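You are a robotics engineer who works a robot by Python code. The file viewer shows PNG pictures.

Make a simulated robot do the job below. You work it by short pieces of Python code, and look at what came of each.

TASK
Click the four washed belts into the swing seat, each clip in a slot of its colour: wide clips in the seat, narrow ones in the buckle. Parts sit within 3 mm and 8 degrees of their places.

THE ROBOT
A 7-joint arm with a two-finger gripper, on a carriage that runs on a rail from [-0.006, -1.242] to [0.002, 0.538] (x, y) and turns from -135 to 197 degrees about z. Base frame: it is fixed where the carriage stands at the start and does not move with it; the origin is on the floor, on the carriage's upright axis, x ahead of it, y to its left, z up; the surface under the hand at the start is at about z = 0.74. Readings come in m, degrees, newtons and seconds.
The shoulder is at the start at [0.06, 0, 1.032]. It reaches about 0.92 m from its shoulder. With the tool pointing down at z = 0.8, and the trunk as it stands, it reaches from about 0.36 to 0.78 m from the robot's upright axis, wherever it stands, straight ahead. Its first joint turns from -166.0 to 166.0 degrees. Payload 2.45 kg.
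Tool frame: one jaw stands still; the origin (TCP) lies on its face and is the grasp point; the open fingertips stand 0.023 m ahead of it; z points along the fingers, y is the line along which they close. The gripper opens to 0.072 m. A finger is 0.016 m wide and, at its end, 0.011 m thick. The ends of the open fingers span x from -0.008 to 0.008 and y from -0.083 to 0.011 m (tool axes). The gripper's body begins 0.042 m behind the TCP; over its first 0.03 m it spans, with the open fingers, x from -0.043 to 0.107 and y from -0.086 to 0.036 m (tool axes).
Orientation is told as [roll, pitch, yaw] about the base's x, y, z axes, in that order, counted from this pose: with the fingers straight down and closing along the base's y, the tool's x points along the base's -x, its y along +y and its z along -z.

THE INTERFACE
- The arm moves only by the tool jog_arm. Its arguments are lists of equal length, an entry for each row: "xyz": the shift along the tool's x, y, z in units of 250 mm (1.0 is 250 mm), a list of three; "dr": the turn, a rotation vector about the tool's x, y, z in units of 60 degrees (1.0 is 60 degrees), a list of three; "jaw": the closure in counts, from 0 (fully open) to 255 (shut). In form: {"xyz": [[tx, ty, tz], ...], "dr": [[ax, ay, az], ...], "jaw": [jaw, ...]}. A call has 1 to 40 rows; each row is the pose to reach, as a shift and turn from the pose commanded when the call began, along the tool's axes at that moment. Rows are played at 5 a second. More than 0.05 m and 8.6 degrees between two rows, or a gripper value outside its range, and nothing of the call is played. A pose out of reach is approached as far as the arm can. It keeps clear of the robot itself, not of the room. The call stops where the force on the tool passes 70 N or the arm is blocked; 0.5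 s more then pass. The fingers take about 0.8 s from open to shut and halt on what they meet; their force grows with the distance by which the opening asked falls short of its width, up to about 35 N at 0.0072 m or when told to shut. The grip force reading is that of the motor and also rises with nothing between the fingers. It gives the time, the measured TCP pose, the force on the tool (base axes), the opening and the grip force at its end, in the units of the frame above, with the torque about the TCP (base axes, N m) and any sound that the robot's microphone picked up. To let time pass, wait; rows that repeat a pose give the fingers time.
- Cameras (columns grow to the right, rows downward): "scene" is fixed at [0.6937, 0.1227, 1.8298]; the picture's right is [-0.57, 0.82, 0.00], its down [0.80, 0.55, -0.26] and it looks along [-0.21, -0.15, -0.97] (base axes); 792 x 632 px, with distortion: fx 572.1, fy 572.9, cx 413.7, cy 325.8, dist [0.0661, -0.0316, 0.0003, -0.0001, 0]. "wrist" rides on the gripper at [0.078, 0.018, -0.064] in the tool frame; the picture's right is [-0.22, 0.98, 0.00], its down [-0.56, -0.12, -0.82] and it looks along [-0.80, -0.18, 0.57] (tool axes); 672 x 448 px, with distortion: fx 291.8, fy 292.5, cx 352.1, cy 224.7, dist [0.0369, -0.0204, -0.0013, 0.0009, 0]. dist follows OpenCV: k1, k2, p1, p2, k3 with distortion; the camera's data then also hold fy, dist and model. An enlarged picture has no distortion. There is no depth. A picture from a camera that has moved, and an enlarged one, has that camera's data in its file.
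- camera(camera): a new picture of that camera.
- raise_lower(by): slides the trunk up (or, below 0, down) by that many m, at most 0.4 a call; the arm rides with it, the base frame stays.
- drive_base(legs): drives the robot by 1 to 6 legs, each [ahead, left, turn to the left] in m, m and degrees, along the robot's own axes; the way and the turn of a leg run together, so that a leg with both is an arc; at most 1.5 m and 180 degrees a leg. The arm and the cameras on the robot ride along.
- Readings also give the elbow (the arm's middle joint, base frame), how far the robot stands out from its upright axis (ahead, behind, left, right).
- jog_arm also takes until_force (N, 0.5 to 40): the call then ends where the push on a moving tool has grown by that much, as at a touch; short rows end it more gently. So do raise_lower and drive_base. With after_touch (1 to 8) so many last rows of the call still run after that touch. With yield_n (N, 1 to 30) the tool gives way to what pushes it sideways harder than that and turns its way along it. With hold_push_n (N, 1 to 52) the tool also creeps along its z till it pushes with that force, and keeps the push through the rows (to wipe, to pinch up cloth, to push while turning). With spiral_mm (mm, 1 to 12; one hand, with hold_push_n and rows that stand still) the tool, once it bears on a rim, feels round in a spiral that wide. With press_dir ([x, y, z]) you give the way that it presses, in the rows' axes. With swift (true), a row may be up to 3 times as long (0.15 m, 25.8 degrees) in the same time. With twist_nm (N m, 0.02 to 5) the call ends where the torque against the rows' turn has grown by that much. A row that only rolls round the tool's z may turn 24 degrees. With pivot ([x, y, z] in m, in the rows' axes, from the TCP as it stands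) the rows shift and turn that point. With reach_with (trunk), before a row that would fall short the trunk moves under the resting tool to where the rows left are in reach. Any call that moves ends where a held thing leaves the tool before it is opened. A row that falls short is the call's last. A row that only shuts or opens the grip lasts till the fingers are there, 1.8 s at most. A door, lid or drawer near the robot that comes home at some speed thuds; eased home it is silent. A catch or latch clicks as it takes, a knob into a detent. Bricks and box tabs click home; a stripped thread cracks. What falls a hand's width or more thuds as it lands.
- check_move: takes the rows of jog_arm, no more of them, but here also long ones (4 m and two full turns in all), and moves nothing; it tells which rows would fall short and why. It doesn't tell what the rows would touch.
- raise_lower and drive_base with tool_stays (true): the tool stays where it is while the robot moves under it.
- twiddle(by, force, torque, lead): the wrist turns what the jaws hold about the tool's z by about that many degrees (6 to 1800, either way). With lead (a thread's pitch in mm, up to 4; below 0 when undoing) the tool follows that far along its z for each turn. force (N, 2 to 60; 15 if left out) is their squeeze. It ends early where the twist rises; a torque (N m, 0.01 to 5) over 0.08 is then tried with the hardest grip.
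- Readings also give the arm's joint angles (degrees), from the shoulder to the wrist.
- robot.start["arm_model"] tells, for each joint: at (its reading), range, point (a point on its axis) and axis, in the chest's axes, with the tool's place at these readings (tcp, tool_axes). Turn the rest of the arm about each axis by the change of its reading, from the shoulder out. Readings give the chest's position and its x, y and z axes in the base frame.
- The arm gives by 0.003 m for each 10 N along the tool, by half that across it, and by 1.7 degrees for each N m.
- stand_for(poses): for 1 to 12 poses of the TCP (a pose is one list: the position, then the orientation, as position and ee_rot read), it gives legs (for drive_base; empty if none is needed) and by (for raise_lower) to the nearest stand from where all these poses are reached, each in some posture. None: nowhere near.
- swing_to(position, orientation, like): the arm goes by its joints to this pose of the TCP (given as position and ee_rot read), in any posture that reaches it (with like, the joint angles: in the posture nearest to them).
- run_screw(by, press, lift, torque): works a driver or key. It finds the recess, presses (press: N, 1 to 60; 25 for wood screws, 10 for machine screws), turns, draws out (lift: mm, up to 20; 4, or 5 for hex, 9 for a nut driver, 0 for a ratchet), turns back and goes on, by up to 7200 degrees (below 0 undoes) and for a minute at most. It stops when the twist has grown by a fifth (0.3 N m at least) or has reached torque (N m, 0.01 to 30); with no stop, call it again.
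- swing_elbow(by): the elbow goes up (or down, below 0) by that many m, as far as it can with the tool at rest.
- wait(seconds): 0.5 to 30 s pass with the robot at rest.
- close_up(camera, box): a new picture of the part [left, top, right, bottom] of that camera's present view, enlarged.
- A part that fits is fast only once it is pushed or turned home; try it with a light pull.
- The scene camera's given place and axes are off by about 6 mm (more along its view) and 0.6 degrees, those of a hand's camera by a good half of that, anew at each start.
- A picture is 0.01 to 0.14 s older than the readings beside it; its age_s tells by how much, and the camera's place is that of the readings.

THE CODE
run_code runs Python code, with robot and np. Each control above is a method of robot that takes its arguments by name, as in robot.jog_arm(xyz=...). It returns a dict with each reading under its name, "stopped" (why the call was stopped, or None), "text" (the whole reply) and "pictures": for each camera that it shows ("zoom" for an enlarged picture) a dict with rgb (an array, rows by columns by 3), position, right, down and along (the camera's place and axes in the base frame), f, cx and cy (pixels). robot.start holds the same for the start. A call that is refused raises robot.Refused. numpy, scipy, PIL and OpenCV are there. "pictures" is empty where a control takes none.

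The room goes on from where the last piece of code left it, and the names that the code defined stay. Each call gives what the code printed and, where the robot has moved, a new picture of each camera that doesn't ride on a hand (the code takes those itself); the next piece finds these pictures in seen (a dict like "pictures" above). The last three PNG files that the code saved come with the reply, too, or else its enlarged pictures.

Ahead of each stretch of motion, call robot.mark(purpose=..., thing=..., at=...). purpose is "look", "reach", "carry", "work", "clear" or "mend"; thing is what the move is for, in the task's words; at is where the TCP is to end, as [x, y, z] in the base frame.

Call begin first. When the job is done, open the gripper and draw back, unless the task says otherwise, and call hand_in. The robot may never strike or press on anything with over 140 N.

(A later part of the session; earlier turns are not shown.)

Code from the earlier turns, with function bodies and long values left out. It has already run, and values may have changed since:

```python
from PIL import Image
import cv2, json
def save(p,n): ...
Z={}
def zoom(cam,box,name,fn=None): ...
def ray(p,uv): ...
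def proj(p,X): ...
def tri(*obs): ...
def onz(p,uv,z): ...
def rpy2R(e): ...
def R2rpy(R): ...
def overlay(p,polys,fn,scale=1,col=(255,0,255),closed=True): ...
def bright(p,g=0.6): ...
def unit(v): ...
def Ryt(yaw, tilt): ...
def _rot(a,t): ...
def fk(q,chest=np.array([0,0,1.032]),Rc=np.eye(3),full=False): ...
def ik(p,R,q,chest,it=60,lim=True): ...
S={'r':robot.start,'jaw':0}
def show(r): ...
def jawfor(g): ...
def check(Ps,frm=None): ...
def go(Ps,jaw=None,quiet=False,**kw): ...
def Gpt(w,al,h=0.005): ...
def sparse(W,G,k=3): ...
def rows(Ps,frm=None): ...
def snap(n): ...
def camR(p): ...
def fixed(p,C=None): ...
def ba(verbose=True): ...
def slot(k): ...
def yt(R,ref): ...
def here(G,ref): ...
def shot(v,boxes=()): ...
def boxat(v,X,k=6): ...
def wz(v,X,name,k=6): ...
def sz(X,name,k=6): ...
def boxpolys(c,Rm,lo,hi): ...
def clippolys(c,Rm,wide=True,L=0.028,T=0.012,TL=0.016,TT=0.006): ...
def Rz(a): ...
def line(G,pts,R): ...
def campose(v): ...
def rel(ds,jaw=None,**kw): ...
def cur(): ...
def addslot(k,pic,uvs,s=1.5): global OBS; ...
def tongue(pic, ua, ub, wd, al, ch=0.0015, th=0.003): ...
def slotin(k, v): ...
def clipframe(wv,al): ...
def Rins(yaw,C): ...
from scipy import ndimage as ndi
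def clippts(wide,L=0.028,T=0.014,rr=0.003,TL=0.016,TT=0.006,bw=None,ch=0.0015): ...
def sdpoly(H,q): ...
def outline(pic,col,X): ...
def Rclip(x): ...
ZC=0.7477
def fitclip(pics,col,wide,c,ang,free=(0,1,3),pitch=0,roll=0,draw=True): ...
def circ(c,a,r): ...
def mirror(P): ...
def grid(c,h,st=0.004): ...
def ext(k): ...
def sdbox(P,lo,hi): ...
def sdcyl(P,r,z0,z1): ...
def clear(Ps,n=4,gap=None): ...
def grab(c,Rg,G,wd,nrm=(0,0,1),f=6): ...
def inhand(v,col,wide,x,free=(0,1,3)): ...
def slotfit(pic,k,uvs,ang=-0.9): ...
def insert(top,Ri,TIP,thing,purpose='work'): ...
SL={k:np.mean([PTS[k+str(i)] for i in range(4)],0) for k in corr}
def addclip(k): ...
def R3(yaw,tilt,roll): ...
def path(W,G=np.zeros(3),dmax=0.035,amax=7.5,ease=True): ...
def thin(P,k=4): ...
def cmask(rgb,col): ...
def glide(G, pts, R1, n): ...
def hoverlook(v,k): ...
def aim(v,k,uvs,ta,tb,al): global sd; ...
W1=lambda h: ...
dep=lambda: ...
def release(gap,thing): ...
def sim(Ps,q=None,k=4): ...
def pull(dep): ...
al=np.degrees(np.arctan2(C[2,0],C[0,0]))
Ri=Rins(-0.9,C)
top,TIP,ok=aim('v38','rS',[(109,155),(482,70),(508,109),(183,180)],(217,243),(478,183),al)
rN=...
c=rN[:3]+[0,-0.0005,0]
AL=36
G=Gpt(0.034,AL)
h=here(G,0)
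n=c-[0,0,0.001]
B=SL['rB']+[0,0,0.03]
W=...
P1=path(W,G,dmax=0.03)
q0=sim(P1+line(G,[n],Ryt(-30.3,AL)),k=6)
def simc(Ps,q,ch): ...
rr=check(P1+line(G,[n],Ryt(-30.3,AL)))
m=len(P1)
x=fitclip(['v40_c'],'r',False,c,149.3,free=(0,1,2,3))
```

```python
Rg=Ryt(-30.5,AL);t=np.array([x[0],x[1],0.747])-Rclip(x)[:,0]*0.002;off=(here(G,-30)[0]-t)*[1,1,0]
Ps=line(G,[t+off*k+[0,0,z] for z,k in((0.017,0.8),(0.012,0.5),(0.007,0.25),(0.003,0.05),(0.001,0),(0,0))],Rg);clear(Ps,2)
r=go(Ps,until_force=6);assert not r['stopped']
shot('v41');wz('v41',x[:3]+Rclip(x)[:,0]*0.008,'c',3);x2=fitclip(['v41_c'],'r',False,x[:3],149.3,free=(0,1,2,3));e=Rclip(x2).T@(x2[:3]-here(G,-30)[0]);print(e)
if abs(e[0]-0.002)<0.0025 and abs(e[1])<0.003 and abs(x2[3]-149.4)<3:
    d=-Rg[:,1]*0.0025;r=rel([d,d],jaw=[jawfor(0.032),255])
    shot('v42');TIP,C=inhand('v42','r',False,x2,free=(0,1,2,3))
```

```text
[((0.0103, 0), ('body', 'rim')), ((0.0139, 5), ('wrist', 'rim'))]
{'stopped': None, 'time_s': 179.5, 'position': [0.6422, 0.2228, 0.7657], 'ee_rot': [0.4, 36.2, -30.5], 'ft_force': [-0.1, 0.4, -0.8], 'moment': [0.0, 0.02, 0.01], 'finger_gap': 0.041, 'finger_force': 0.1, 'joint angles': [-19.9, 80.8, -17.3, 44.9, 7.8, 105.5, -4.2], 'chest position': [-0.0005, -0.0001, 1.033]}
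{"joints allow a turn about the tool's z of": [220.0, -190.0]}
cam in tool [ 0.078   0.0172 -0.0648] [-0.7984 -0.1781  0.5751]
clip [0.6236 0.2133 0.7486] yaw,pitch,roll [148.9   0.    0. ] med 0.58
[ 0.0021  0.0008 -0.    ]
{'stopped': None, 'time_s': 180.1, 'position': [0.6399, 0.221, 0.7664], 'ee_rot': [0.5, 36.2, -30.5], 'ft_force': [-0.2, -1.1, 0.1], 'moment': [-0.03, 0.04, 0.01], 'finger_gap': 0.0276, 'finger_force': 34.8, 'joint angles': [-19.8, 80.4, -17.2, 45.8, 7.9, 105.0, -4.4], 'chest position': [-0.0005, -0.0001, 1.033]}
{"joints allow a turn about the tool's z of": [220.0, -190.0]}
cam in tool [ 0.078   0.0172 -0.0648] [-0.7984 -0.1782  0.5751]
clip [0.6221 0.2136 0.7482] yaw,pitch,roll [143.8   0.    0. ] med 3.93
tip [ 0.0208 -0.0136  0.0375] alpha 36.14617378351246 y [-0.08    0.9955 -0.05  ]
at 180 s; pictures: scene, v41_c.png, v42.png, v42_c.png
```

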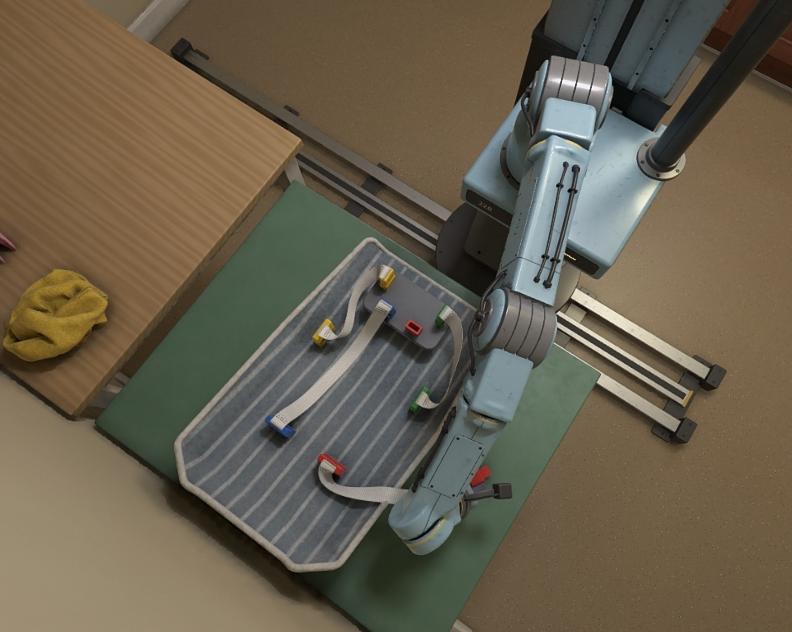

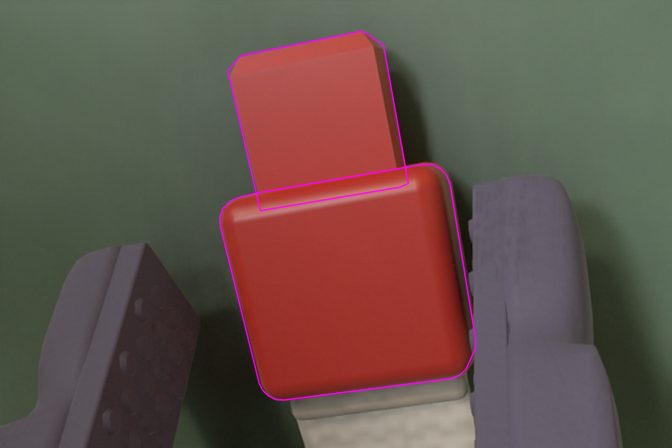

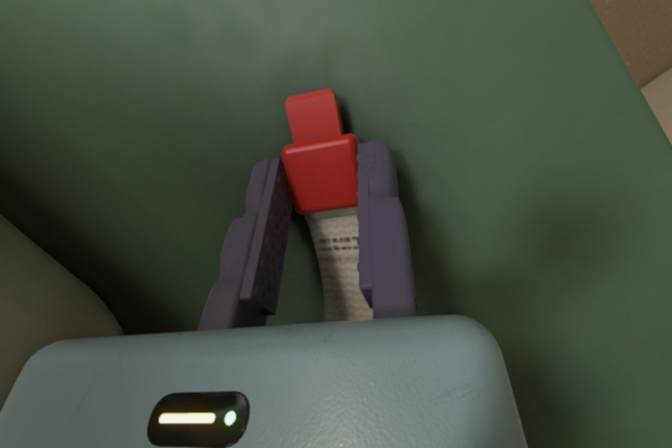

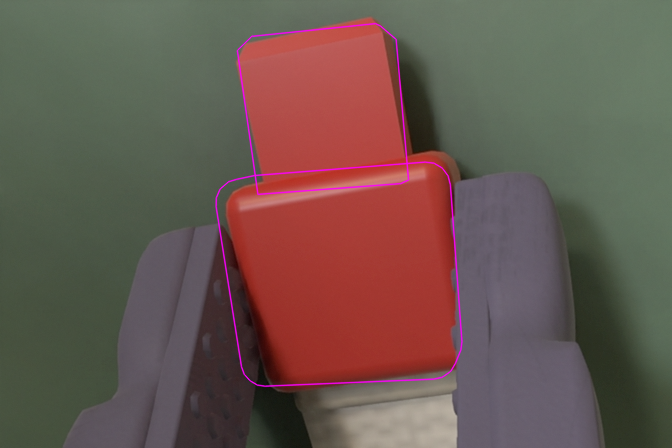

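```python
p,R=campose('v42');g=p+R@(np.array([0.0203,-0.0148,0.0362])-0.028*np.array([np.cos(np.radians(36)),0,np.sin(np.radians(36))]))
fitclip(['v42_c'],'r',False,g,149.4,free=(0,1,2),draw=False)
fitclip(['v42_c'],'r',False,g,149.4,free=(0,1,2,3,4),draw=False)
fitclip(['v41_c'],'r',False,x2[:3],149.4,free=(0,1,2,3,4),draw=False)
fitclip(['v19_c'],'b',False,(0.5968,-0.3306,0.748),202,free=(0,1,2,3,4),draw=False)
TIP,C=inhand('v42','r',False,np.r_[g,149.4,0,0],free=(0,1,2,3))
```

```text
clip [0.6233 0.2155 0.7488] yaw,pitch,roll [149.4   0.    0. ] med 1.13
clip [0.6222 0.2152 0.7536] yaw,pitch,roll [148.   14.4   0. ] med 2.52
clip [0.6236 0.2134 0.7489] yaw,pitch,roll [149.4   1.7   0. ] med 0.43
clip [ 0.5965 -0.3302  0.7484] yaw,pitch,roll [202.3   1.1   0. ] med 0.58
clip [0.6221 0.2135 0.7481] yaw,pitch,roll [143.8   0.    0. ] med 3.9
tip [ 0.0207 -0.0136  0.0376] alpha 36.14582419854277 y [-0.0793  0.9956 -0.0495]
at 180 s; pictures: v42_c.png
```

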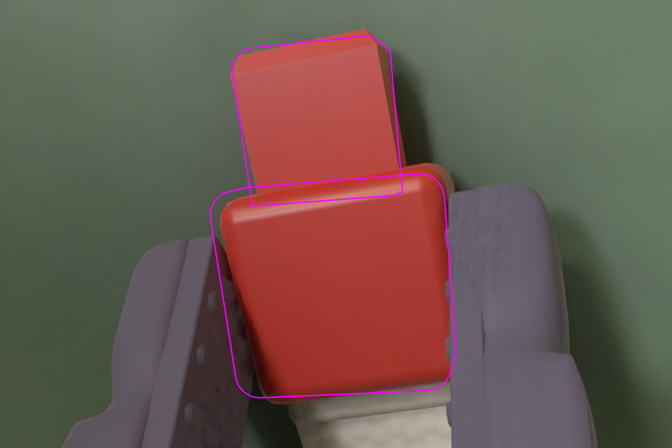

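```python
_cm=cmask
def cmask(rgb,col):
    m=_cm(rgb,col)
    if col=='r': m=ndi.binary_fill_holes(ndi.binary_opening(m&(np.asarray(rgb)[...,0]>52),iterations=2))
    return m
fitclip(['v42_c'],'r',False,g,149.4,free=(0,1,2,3,4),draw=False)
fitclip(['v42_c'],'r',False,g,149.4,free=(0,1,2,3),draw=False)
cmask=_cm
TIP,C=inhand('v42','r',False,np.r_[g,149.4,0,0],free=(0,1,2))
```

```text
clip [0.6233 0.2155 0.749 ] yaw,pitch,roll [149.5   1.9   0. ] med 0.67
clip [0.6233 0.2154 0.7487] yaw,pitch,roll [149.1   0.    0. ] med 0.75
clip [0.6234 0.2155 0.7488] yaw,pitch,roll [149.4   0.    0. ] med 1.11
tip [ 0.0212 -0.0142  0.0371] alpha 36.107899802543585 y [-0.0008  1.      0.0078]
at 180 s; pictures: v42_c.png
```

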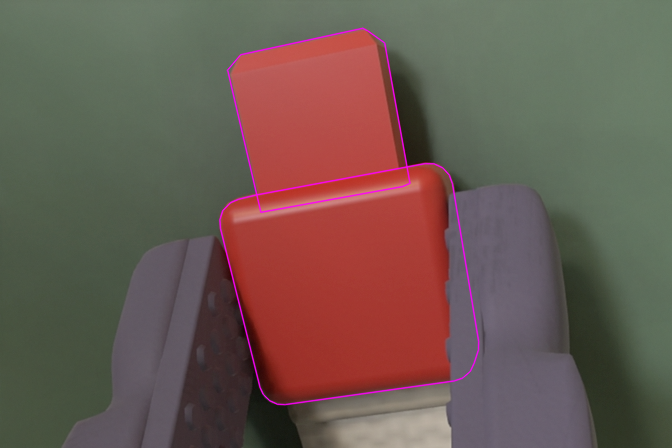

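```python
al=36.3;C=clipframe([0,1,0],al);Ri=Rins(179.1,C);T=SL['rB'];G=TIP-C[:,0]*0.0293;n=here(G,-30)[0]
robot.mark(purpose='carry',thing='narrow clip of the red belt',at=list(T+[0,0,-0.016]-Ri@TIP))
Ps=path([(n,-30.5,36.1,0),(n+[-0.006,0.009,0.025],-30,36.1,0),(n+[-0.035,0.016,0.10],-26,38,-4),((0.535,0.18,0.995),-12,45,-30)],G,dmax=0.028);clear(Ps);rr=check(Ps);assert 'every row' in rr['text']
r=go(Ps);assert not r['stopped'] and not r.get('heard') and np.linalg.norm(r['ft_force'])<2.5
r=robot.drive_base(legs=[[0,-0.21,0]]);S['r']=r;show(r);print(r['robot x, y, heading']);p,R=cur();print(p+R@G)
shot('v43')
```

```text
[((0.0147, 0), ('body', 'rim')), ((0.0223, 0), ('wrist', 'rim')), ((0.0335, 0), ('l6', 'rim')), ((0.043, 0), ('motor', 'table'))]
every row is in reach
{'stopped': None, 'time_s': 183.0, 'position': [0.5474, 0.1888, 1.0155], 'ee_rot': [26.6, 38.0, 27.6], 'ft_force': [-0.2, -0.4, -0.9], 'moment': [-0.03, 0.01, -0.02], 'finger_gap': 0.0276, 'finger_force': 35.1, 'joint angles': [-15.1, 49.3, -0.4, 69.8, -26.8, 128.1, -52.6], 'chest position': [-0.0004, -0.0, 1.0331]}
{"joints allow a turn about the tool's z of": [270.0, -150.0]}
{'stopped': None, 'time_s': 184.9, 'position': [0.5469, -0.0226, 1.0156], 'ee_rot': [26.6, 38.0, 27.5], 'ft_force': [-0.1, 0.3, 1.0], 'moment': [0.02, -0.02, -0.02], 'finger_gap': 0.0276, 'finger_force': 35.0, 'joint angles': [-15.1, 49.3, -0.5, 69.9, -26.8, 128.1, -52.5], 'chest position': [-0.0001, -0.2096, 1.0327]}
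[-0.0039, -0.2058, -0.1]
[ 0.5348 -0.0313  0.9963]
cam in tool [ 0.078   0.0169 -0.0649] [-0.7985 -0.178   0.5751]
at 185 s; pictures: scene, v43.png
```

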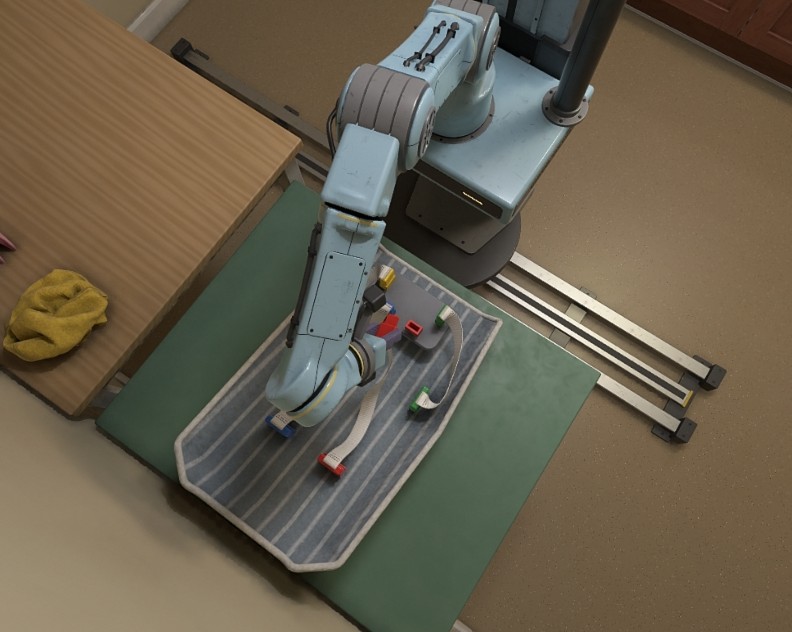

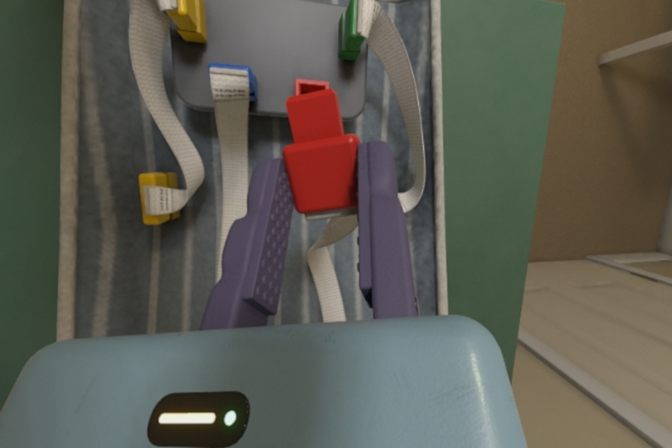

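```python
p,R=cur();b=p+R@G;B=T+[0,0,0.0293]
W=[(b,-12,45,-30),((0.478,-0.028,0.992),-8,47,-58),((0.46,-0.025,0.965),-3,52,-125),(B+[-0.002,0,0.04],-1,53.7,-174),(B+[0,0,0.026],-0.9,53.7,-180)]
Ps=path(W,G,dmax=0.028)+line(TIP,[T+[0,0,z] for z in(0.02,0.015,0.012)],Ri);E=line(TIP,[T+[0,0,z] for z in(0,-0.012,-0.024)],Ri)
clear(Ps,4,0.028);rr=check(Ps+E);q=sim(Ps+E,k=6);assert 'every row' in rr['text']
r=go(Ps);hoverlook('v44','rB');sz((0.5,-0.02,0.88),'s44',4)
```

```text
[((0.0212, 25), ('fing', 'clipbB')), ((0.0304, 25), ('fing', 'slotrB')), ((0.0314, 25), ('fing', 'clipgB')), ((0.0372, 25), ('fing', 'slotbB'))]
every row is in reach
5 [-10.  43.  11.  86. -25. 116. -79.] 0.0 elbow [ 0.356 -0.149  1.306]
11 [  -2.   46.   25.   89.  -32.  115. -116.] 0.0 elbow [ 0.375 -0.185  1.29 ]
17 [   5.   54.   38.   87.  -41.  115. -153.] 0.0 elbow [ 0.408 -0.22   1.244]
23 [  13.   69.   55.   83.  -58.  117. -172.] 0.0 elbow [ 0.445 -0.264  1.155]
28 [  12.   73.   53.   83.  -58.  113. -171.] 0.0001 elbow [ 0.453 -0.262  1.126]
{'stopped': None, 'time_s': 190.8, 'position': [0.4893, -0.0385, 0.8938], 'ee_rot': [0.0, -54.1, 179.2], 'ft_force': [0.3, -0.7, -0.5], 'moment': [0.02, 0.01, -0.01], 'finger_gap': 0.0279, 'finger_force': 34.7, 'joint angles': [13.1, 71.5, 56.4, 82.5, -60.1, 117.5, -171.1], 'chest position': [-0.0007, -0.2098, 1.0334]}
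{"joints allow a turn about the tool's z of": [360.0, 0.0]}
cam in tool [ 0.078   0.0172 -0.0648] [-0.7985 -0.1782  0.5751]
[[449.4, 113.9], [231.3, 165.6], [172.3, 142.2], [423.4, 80.5]]
tip [ 0.4694 -0.0252  0.8561]
at 191 s; pictures: scene, v44.png, v44_s.png, s44.png
```

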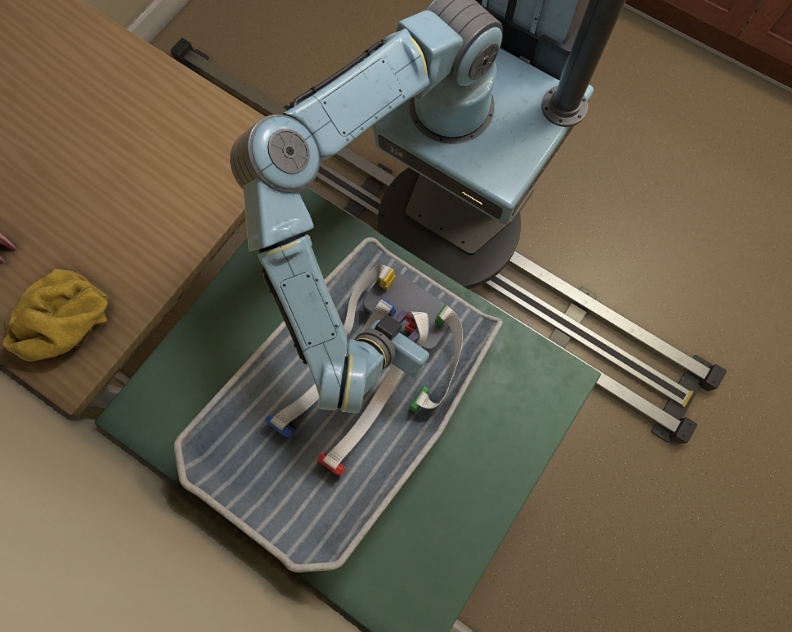

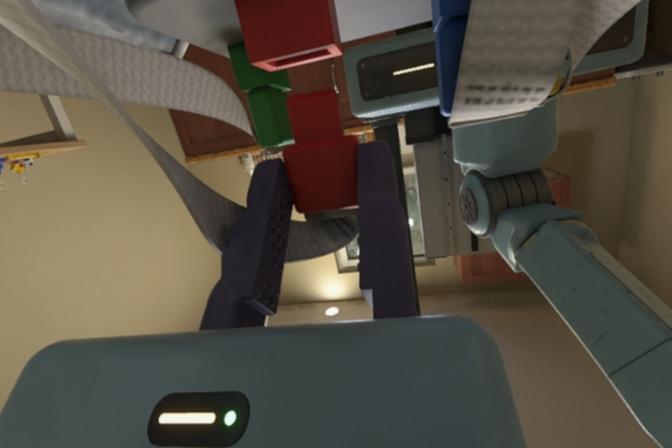

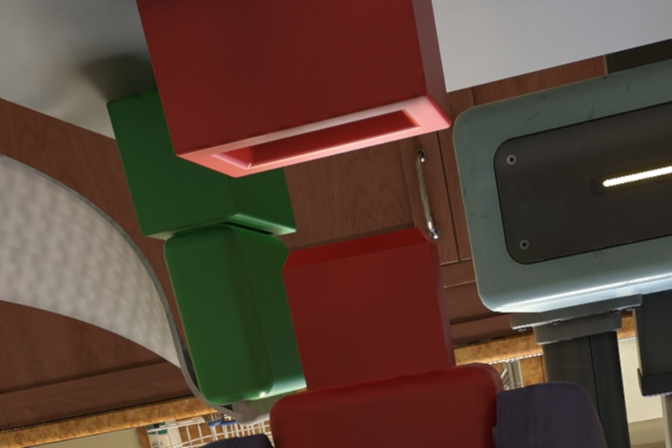

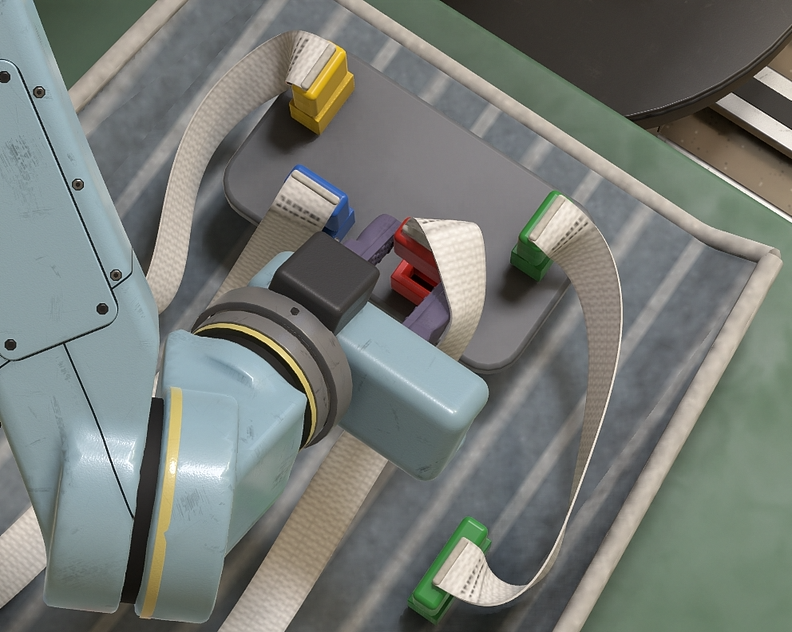

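```python
top,TIP,ok=aim('v44','rB',[(451,127),(234,177),(176,155),(425,94)],(282,265),(429,238),al)
rr=check(line(TIP,[top+[0,0,z] for z in np.arange(0.009,-0.024,-0.003)],Ri))
if ok and 'every row' in rr['text']:
    print(insert(top,Ri,TIP,'narrow clip of the red belt'))
    shot('v45');wz('v45',top+[0,0,0.008],'s',3);show(S['r'])
```

```text
cost 54.071731475163446 n 163 scene [-0.0028  0.0005 -0.0148  0.0035  0.0081  0.0087] wrist [-0.0024 -0.0014  0.0052 -0.0043 -0.004  -0.0032] sd [0.0002 0.0005 0.0003 0.0013 0.0012 0.0012] pad [ 0.0004 -0.0009]
rB [ 0.4701 -0.0244  0.8444] ex [ 0.0161 -0.0002 -0.0001] ey [0.0004 0.0278 0.    ] sd [0.0004 0.0003 0.0005]
res [-0.1 -1.  -0.  -0.2 -0.1  0.2  0.2  0.8]
slot ba [ 0.4703 -0.0242  0.8455] fit [ 0.4701 -0.0241  0.8454] tip [ 0.0203 -0.0137  0.0383] was [ 0.0212 -0.0142  0.0371] [-0.0003  0.018  -0.0002]
every row is in reach
entry [-0.0013  0.0007 -0.0076] [-0.3, 0.5, -1.1] None
press [-0.      0.0008 -0.0163] [-1.6, -3.7, 17.8] [0.25, 0.22, 0.09] None heard snap
pull [ 0.0009  0.0008 -0.0165] [0.2, -1.0, -0.5] [-0.3, -0.82, 1.22] [0.29, 0.14, -0.05] None
pull [ 0.0009  0.0008 -0.0166] [-2.3, -2.4, -3.7] [-1.88, -1.59, -2.82] [0.27, 0.14, -0.02] None
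True
cam in tool [ 0.078   0.0172 -0.0648] [-0.7983 -0.1784  0.5753]
{'stopped': None, 'time_s': 195.8, 'position': [0.4918, -0.0376, 0.8679], 'ee_rot': [-0.5, -53.6, 179.5], 'ft_force': [-2.3, -2.4, -3.7], 'moment': [0.27, 0.14, -0.02], 'finger_gap': 0.0277, 'finger_force': 34.5, 'joint angles': [12.5, 73.8, 55.2, 81.8, -60.2, 114.7, -170.6], 'chest position': [-0.0009, -0.2107, 1.0319]}
{'mean force': [-1.88, -1.59, -2.82], "joints allow a turn about the tool's z of": [360.0, 0.0]}
at 196 s; pictures: scene, v45.png, v45_s.png
```

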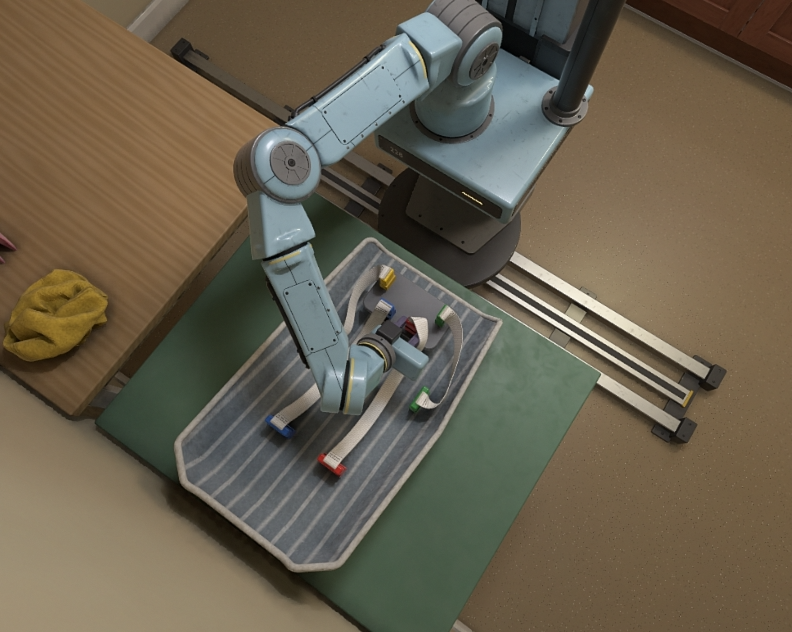

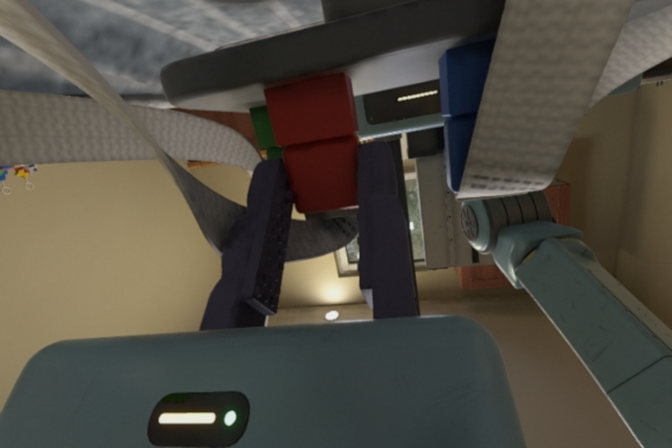

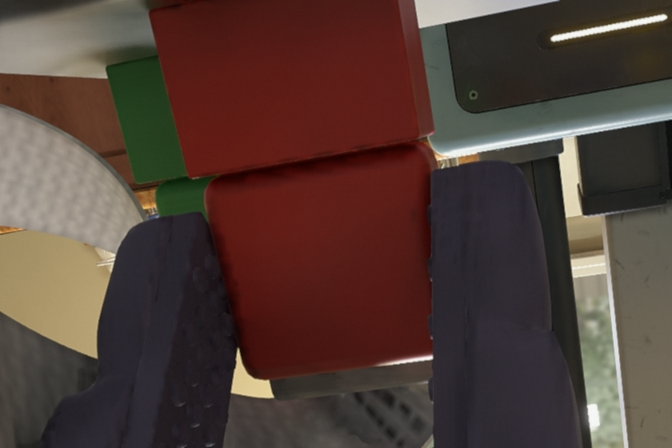

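```python
assert release(0.036,'narrow clip of the red belt')
addclip('rB');G=np.array([-0.002,-0.0175,0.017]);h=here(G,180);p,R=cur()
Ps=path([h,(h[0]-R[:,2]*0.038,h[1]-1,h[2]+1),(h[0]+[0.048,-0.035,0.062],168,-46)],G,dmax=0.016);clear(Ps,4,0.036);rr=check(Ps);assert 'every row' in rr['text']
robot.mark(purpose='clear',thing='narrow clip of the red belt',at=list(Ps[-1][0]))
r=go(Ps);shot('v46');sz((0.55,-0.03,0.87),'s46',3)
```

```text
release [0.2, 0.4, 0.3] 0.0358 None
[((0.0035, 0), ('fing', 'cliprB')), ((0.0048, 0), ('fing', 'slotrB')), ((0.0163, 0), ('fing', 'clipbB')), ((0.0175, 0), ('fing', 'slotbB'))]
every row is in reach
{'stopped': None, 'time_s': 199.7, 'position': [0.5346, -0.077, 0.9313], 'ee_rot': [-0.1, -46.1, 168.0], 'ft_force': [0.2, 0.6, 0.1], 'moment': [-0.03, -0.01, 0.0], 'finger_gap': 0.0358, 'finger_force': 0.0, 'joint angles': [22.2, 73.0, 68.5, 79.5, -68.5, 118.9, -161.3], 'chest position': [-0.0009, -0.2104, 1.0323]}
{"joints allow a turn about the tool's z of": [360.0, -10.0]}
cam in tool [ 0.078   0.0172 -0.0648] [-0.7984 -0.1782  0.5751]
at 200 s; pictures: scene, v46.png, s46.png
```

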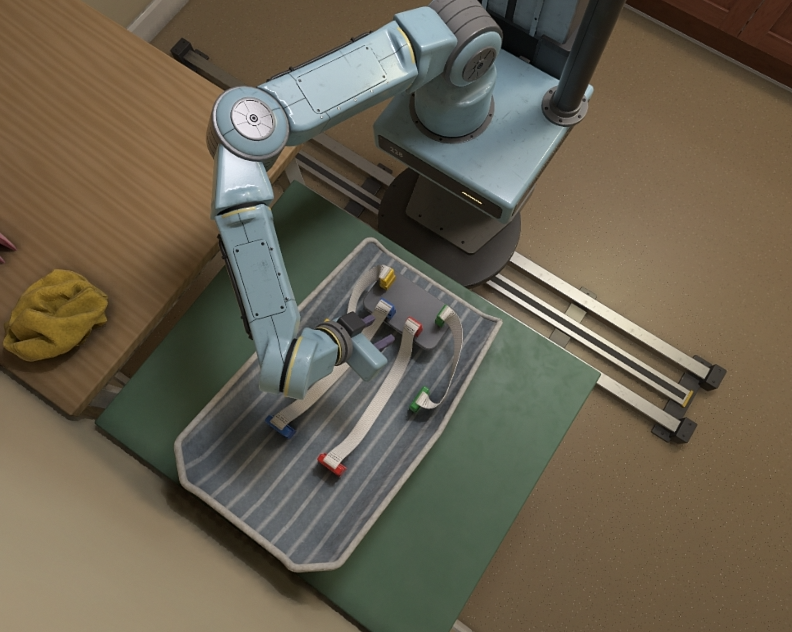

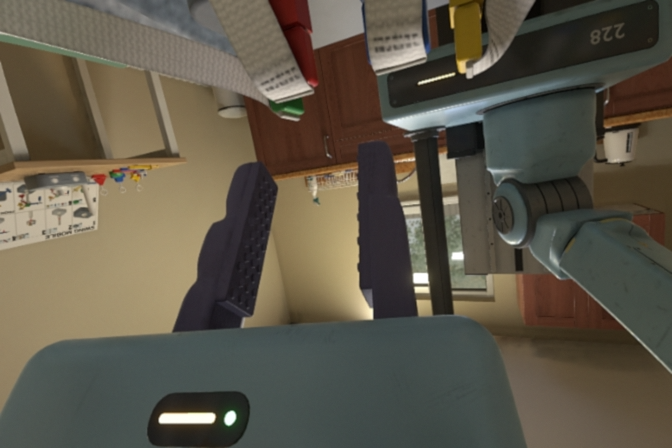

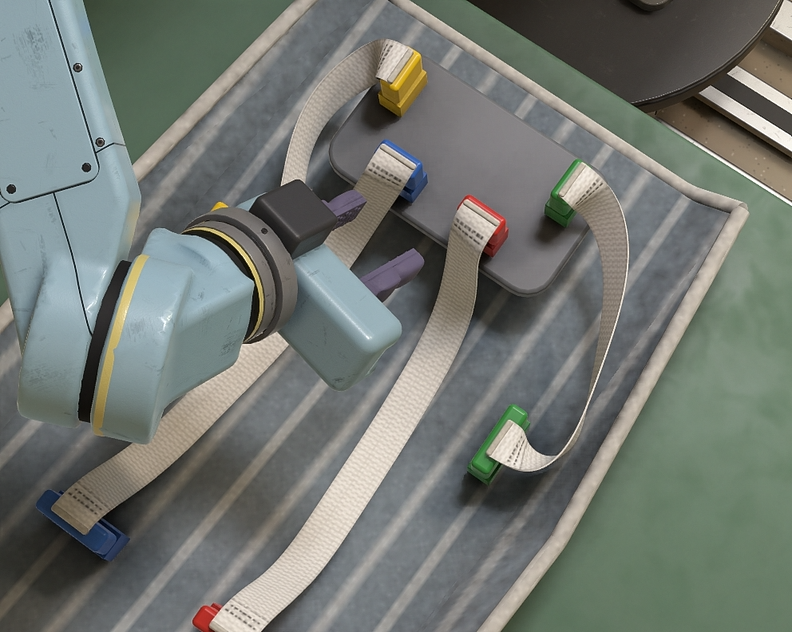

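```python
h=here(G,170)
Ps=path([h,(h[0]+[0.01,-0.05,0.06],155,-30),((0.56,-0.30,1.02),110,15)],G);clear(Ps,3,0.05);rr=check(Ps);assert 'every row' in rr['text'];q=sim(Ps)
robot.mark(purpose='clear',thing='swing seat',at=list(Ps[-1][0]))
r=go(Ps,jaw=np.linspace(S['jaw'],0,len(Ps)));shot('v47');sz((0.58,-0.055,0.85),'s47',2.4)
polys=[]
for k in SL:
    a,b=[e if e>0.01 else 0.006 for e in ext(k)];polys+=boxpolys(SL[k],Rz(-0.9),(-a,-b,0),(a,b,0.026))
p=zoom('wrist',[90,20,630,380],'v47_all');p['view']='v47'
overlay(fixed(Z['s47']),polys,'o1.png',1.6);overlay(fixed(p),polys,'o2.png',1.8);save(Z['s47'],'s47.png')
```

```text
[((0.0636, 0), ('fing', 'clipbB')), ((0.0731, 0), ('fing', 'cliprB')), ((0.0853, 0), ('fing', 'slotbB'))]
every row is in reach
3 [  35.   63.   76.   91.  -66.  104. -142.] 0.0 elbow [ 0.381 -0.387  1.209]
7 [  47.   53.   78.  101.  -71.   88. -119.] 0.0 elbow [ 0.31  -0.424  1.272]
11 [ 52.  44.  73. 106. -80.  82. -98.] 0.0 elbow [ 0.264 -0.415  1.319]
13 [ 52.  42.  70. 106. -83.  82. -93.] 0.0002 elbow [ 0.26  -0.409  1.326]
{'stopped': None, 'time_s': 203.6, 'position': [0.5412, -0.3042, 1.0367], 'ee_rot': [-0.5, 15.2, 109.8], 'ft_force': [-0.6, 0.1, 0.0], 'moment': [-0.01, -0.03, 0.02], 'finger_gap': 0.0722, 'finger_force': 0.1, 'joint angles': [52.7, 42.2, 70.8, 106.9, -83.7, 81.7, -92.2], 'chest position': [-0.0009, -0.2106, 1.0318]}
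{"joints allow a turn about the tool's z of": [270.0, -80.0]}
cam in tool [ 0.078   0.0172 -0.0648] [-0.7984 -0.1782  0.5751]
at 204 s; pictures: scene, o1.png, o2.png, s47.png
```

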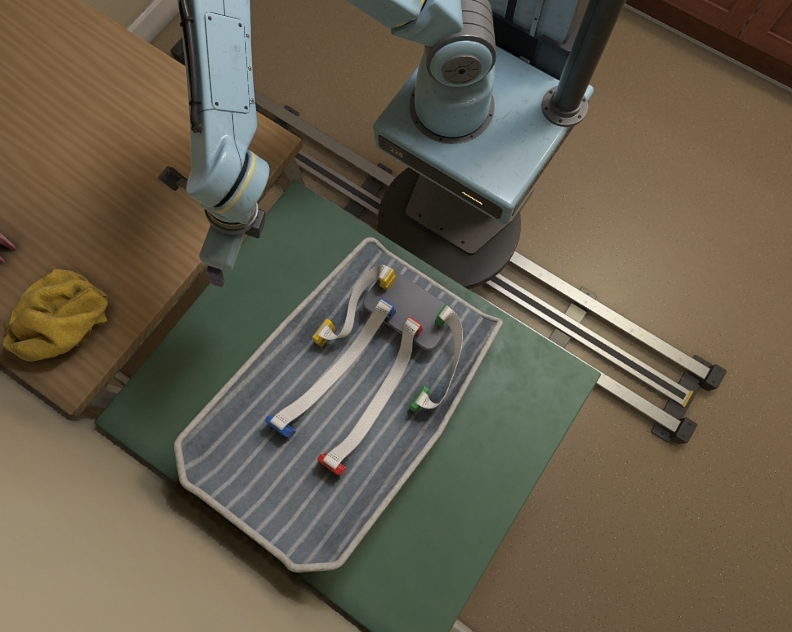

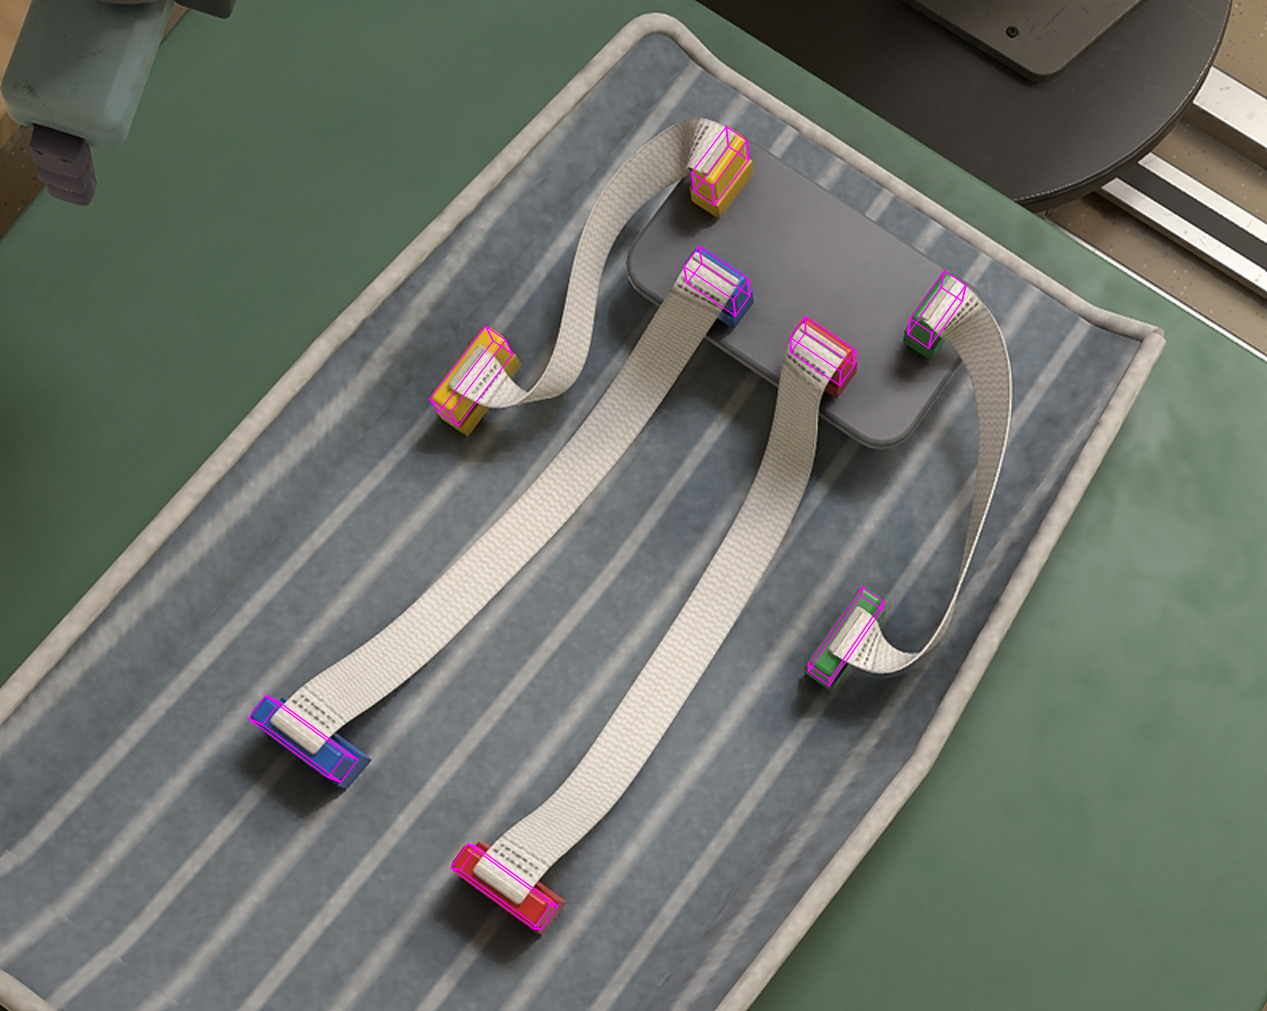

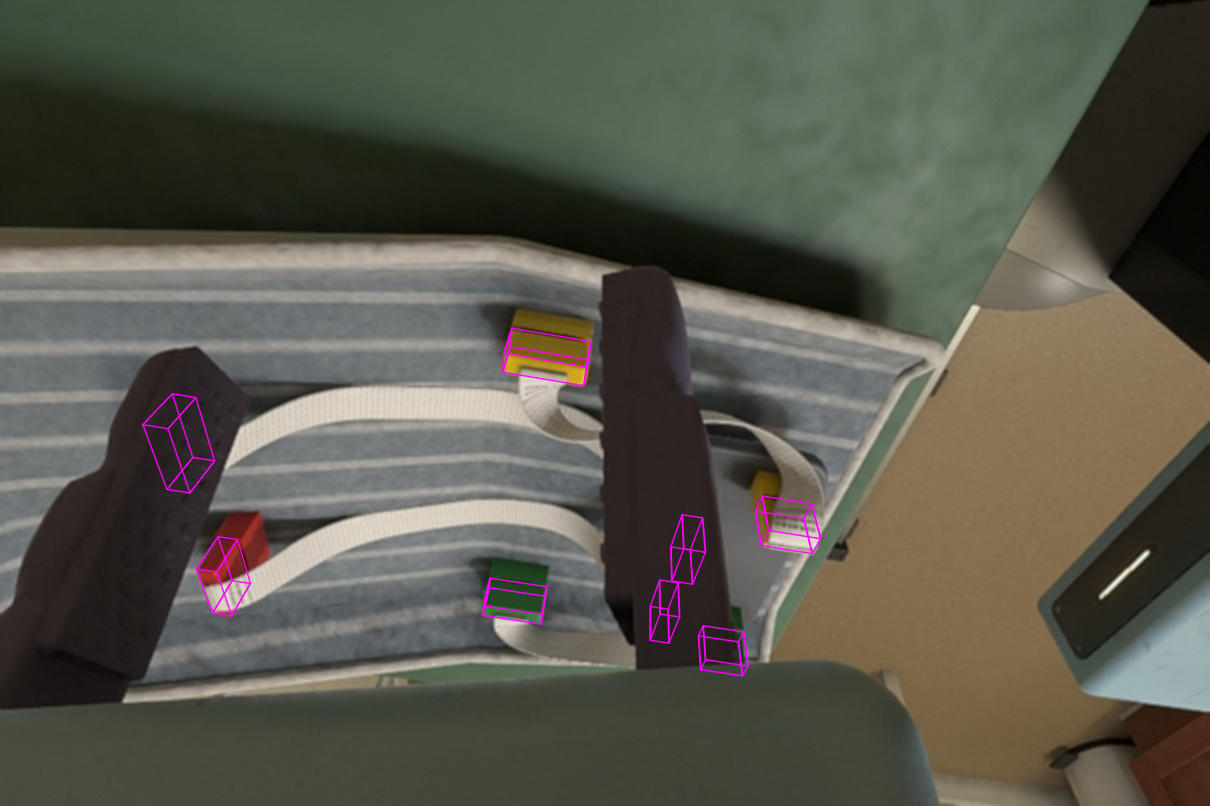

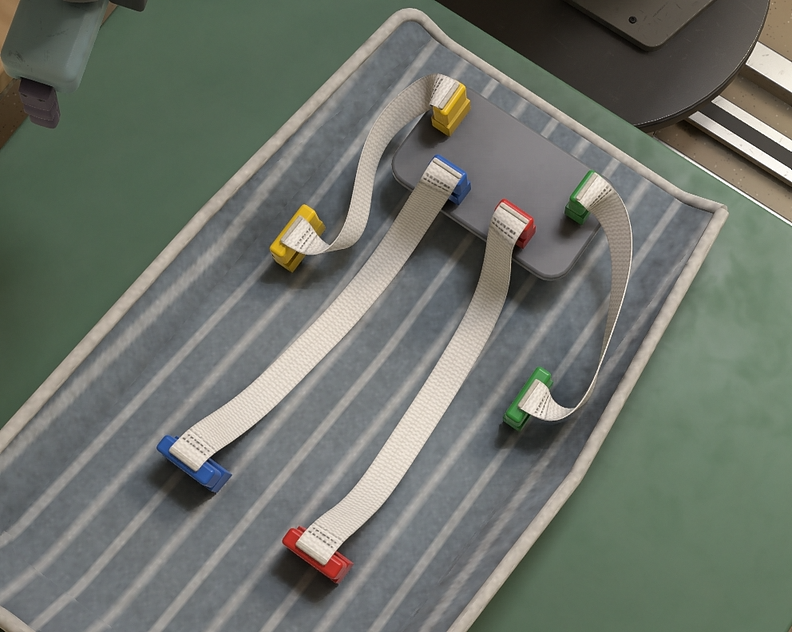

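```python
p=sz((0.46,-0.1,0.87),'s48',6)
def crop(q,X,r=70):
    u=proj(fixed(q),X)[0].round().astype(int);return cv2.resize(np.ascontiguousarray(q['rgb'][u[1]-r:u[1]+r,u[0]-r:u[0]+r]),None,fx=4,fy=4,interpolation=cv2.INTER_CUBIC)
A=np.hstack([crop(Z['s22'],SL['yB']+[0,0,0.008]),crop(p,SL['yB']+[0,0,0.008])])
ims=[wz('v47',SL[k]+[0,0,0.005],k)['rgb'] for k in('yS','gS','rS','yB')]
Image.fromarray(A).save('o1.png');Image.fromarray(np.vstack([np.hstack(ims[:2]),np.hstack(ims[2:])]).astype(np.uint8)).save('o2.png');sz((0.45,-0.055,0.85),'o3',5.5)
```

```text
at 204 s; pictures: o1.png, o2.png, o3.png
```

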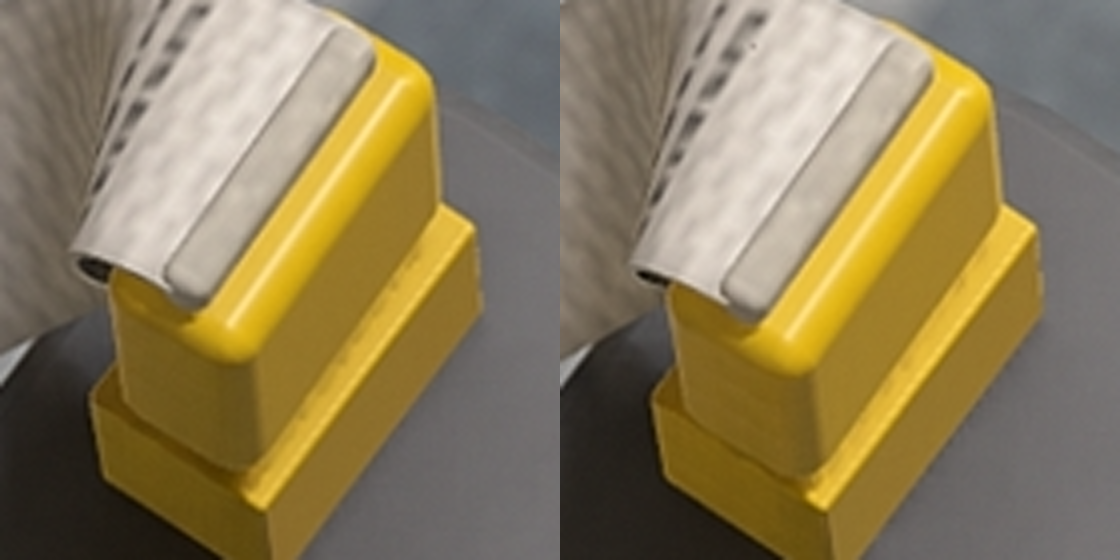

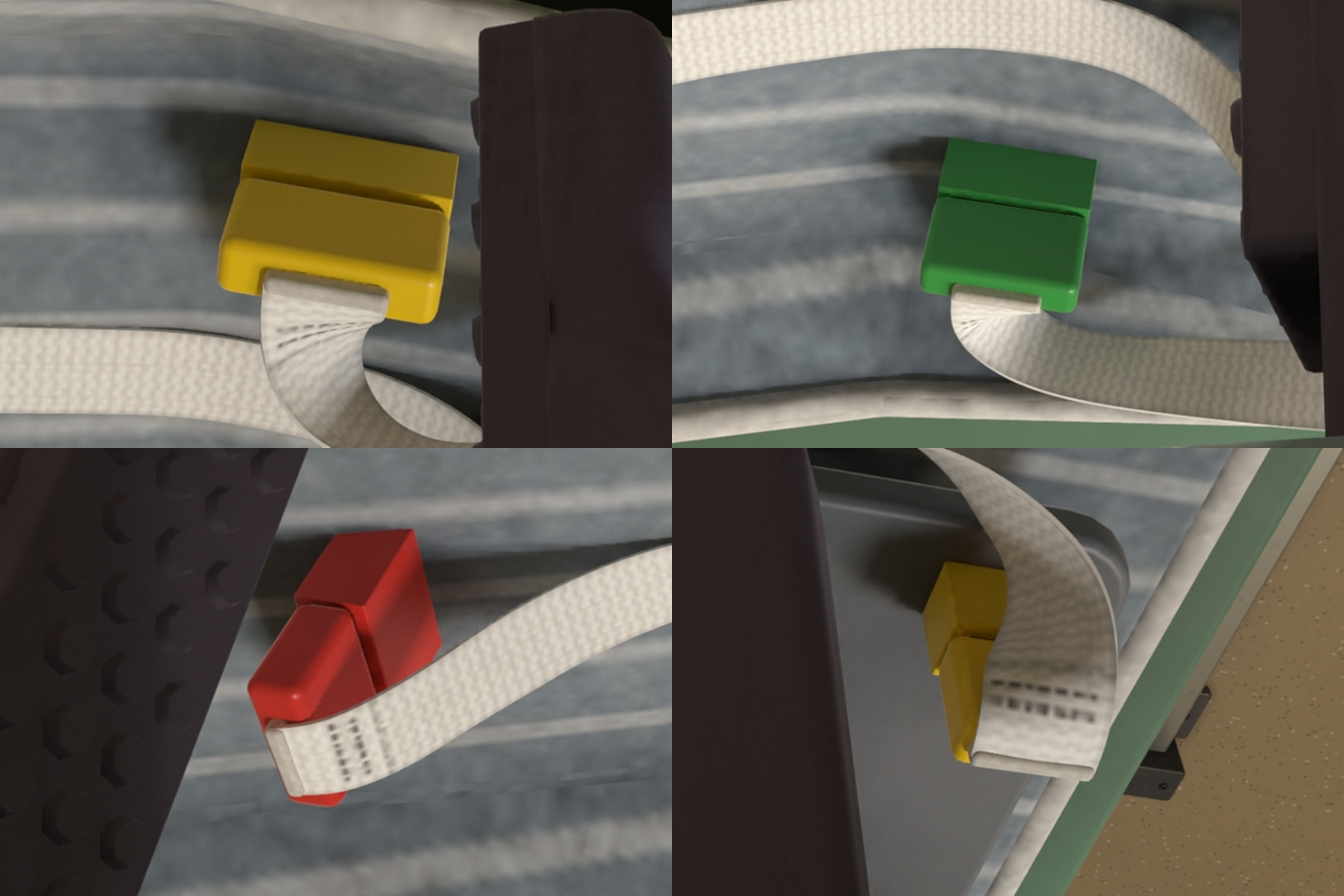

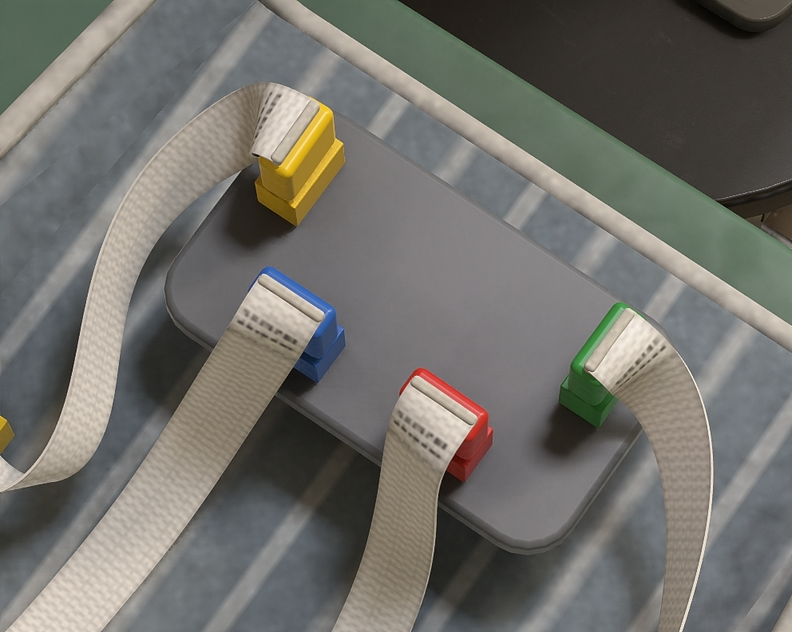

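Request:
hand_in()

```text
Handed in.
```

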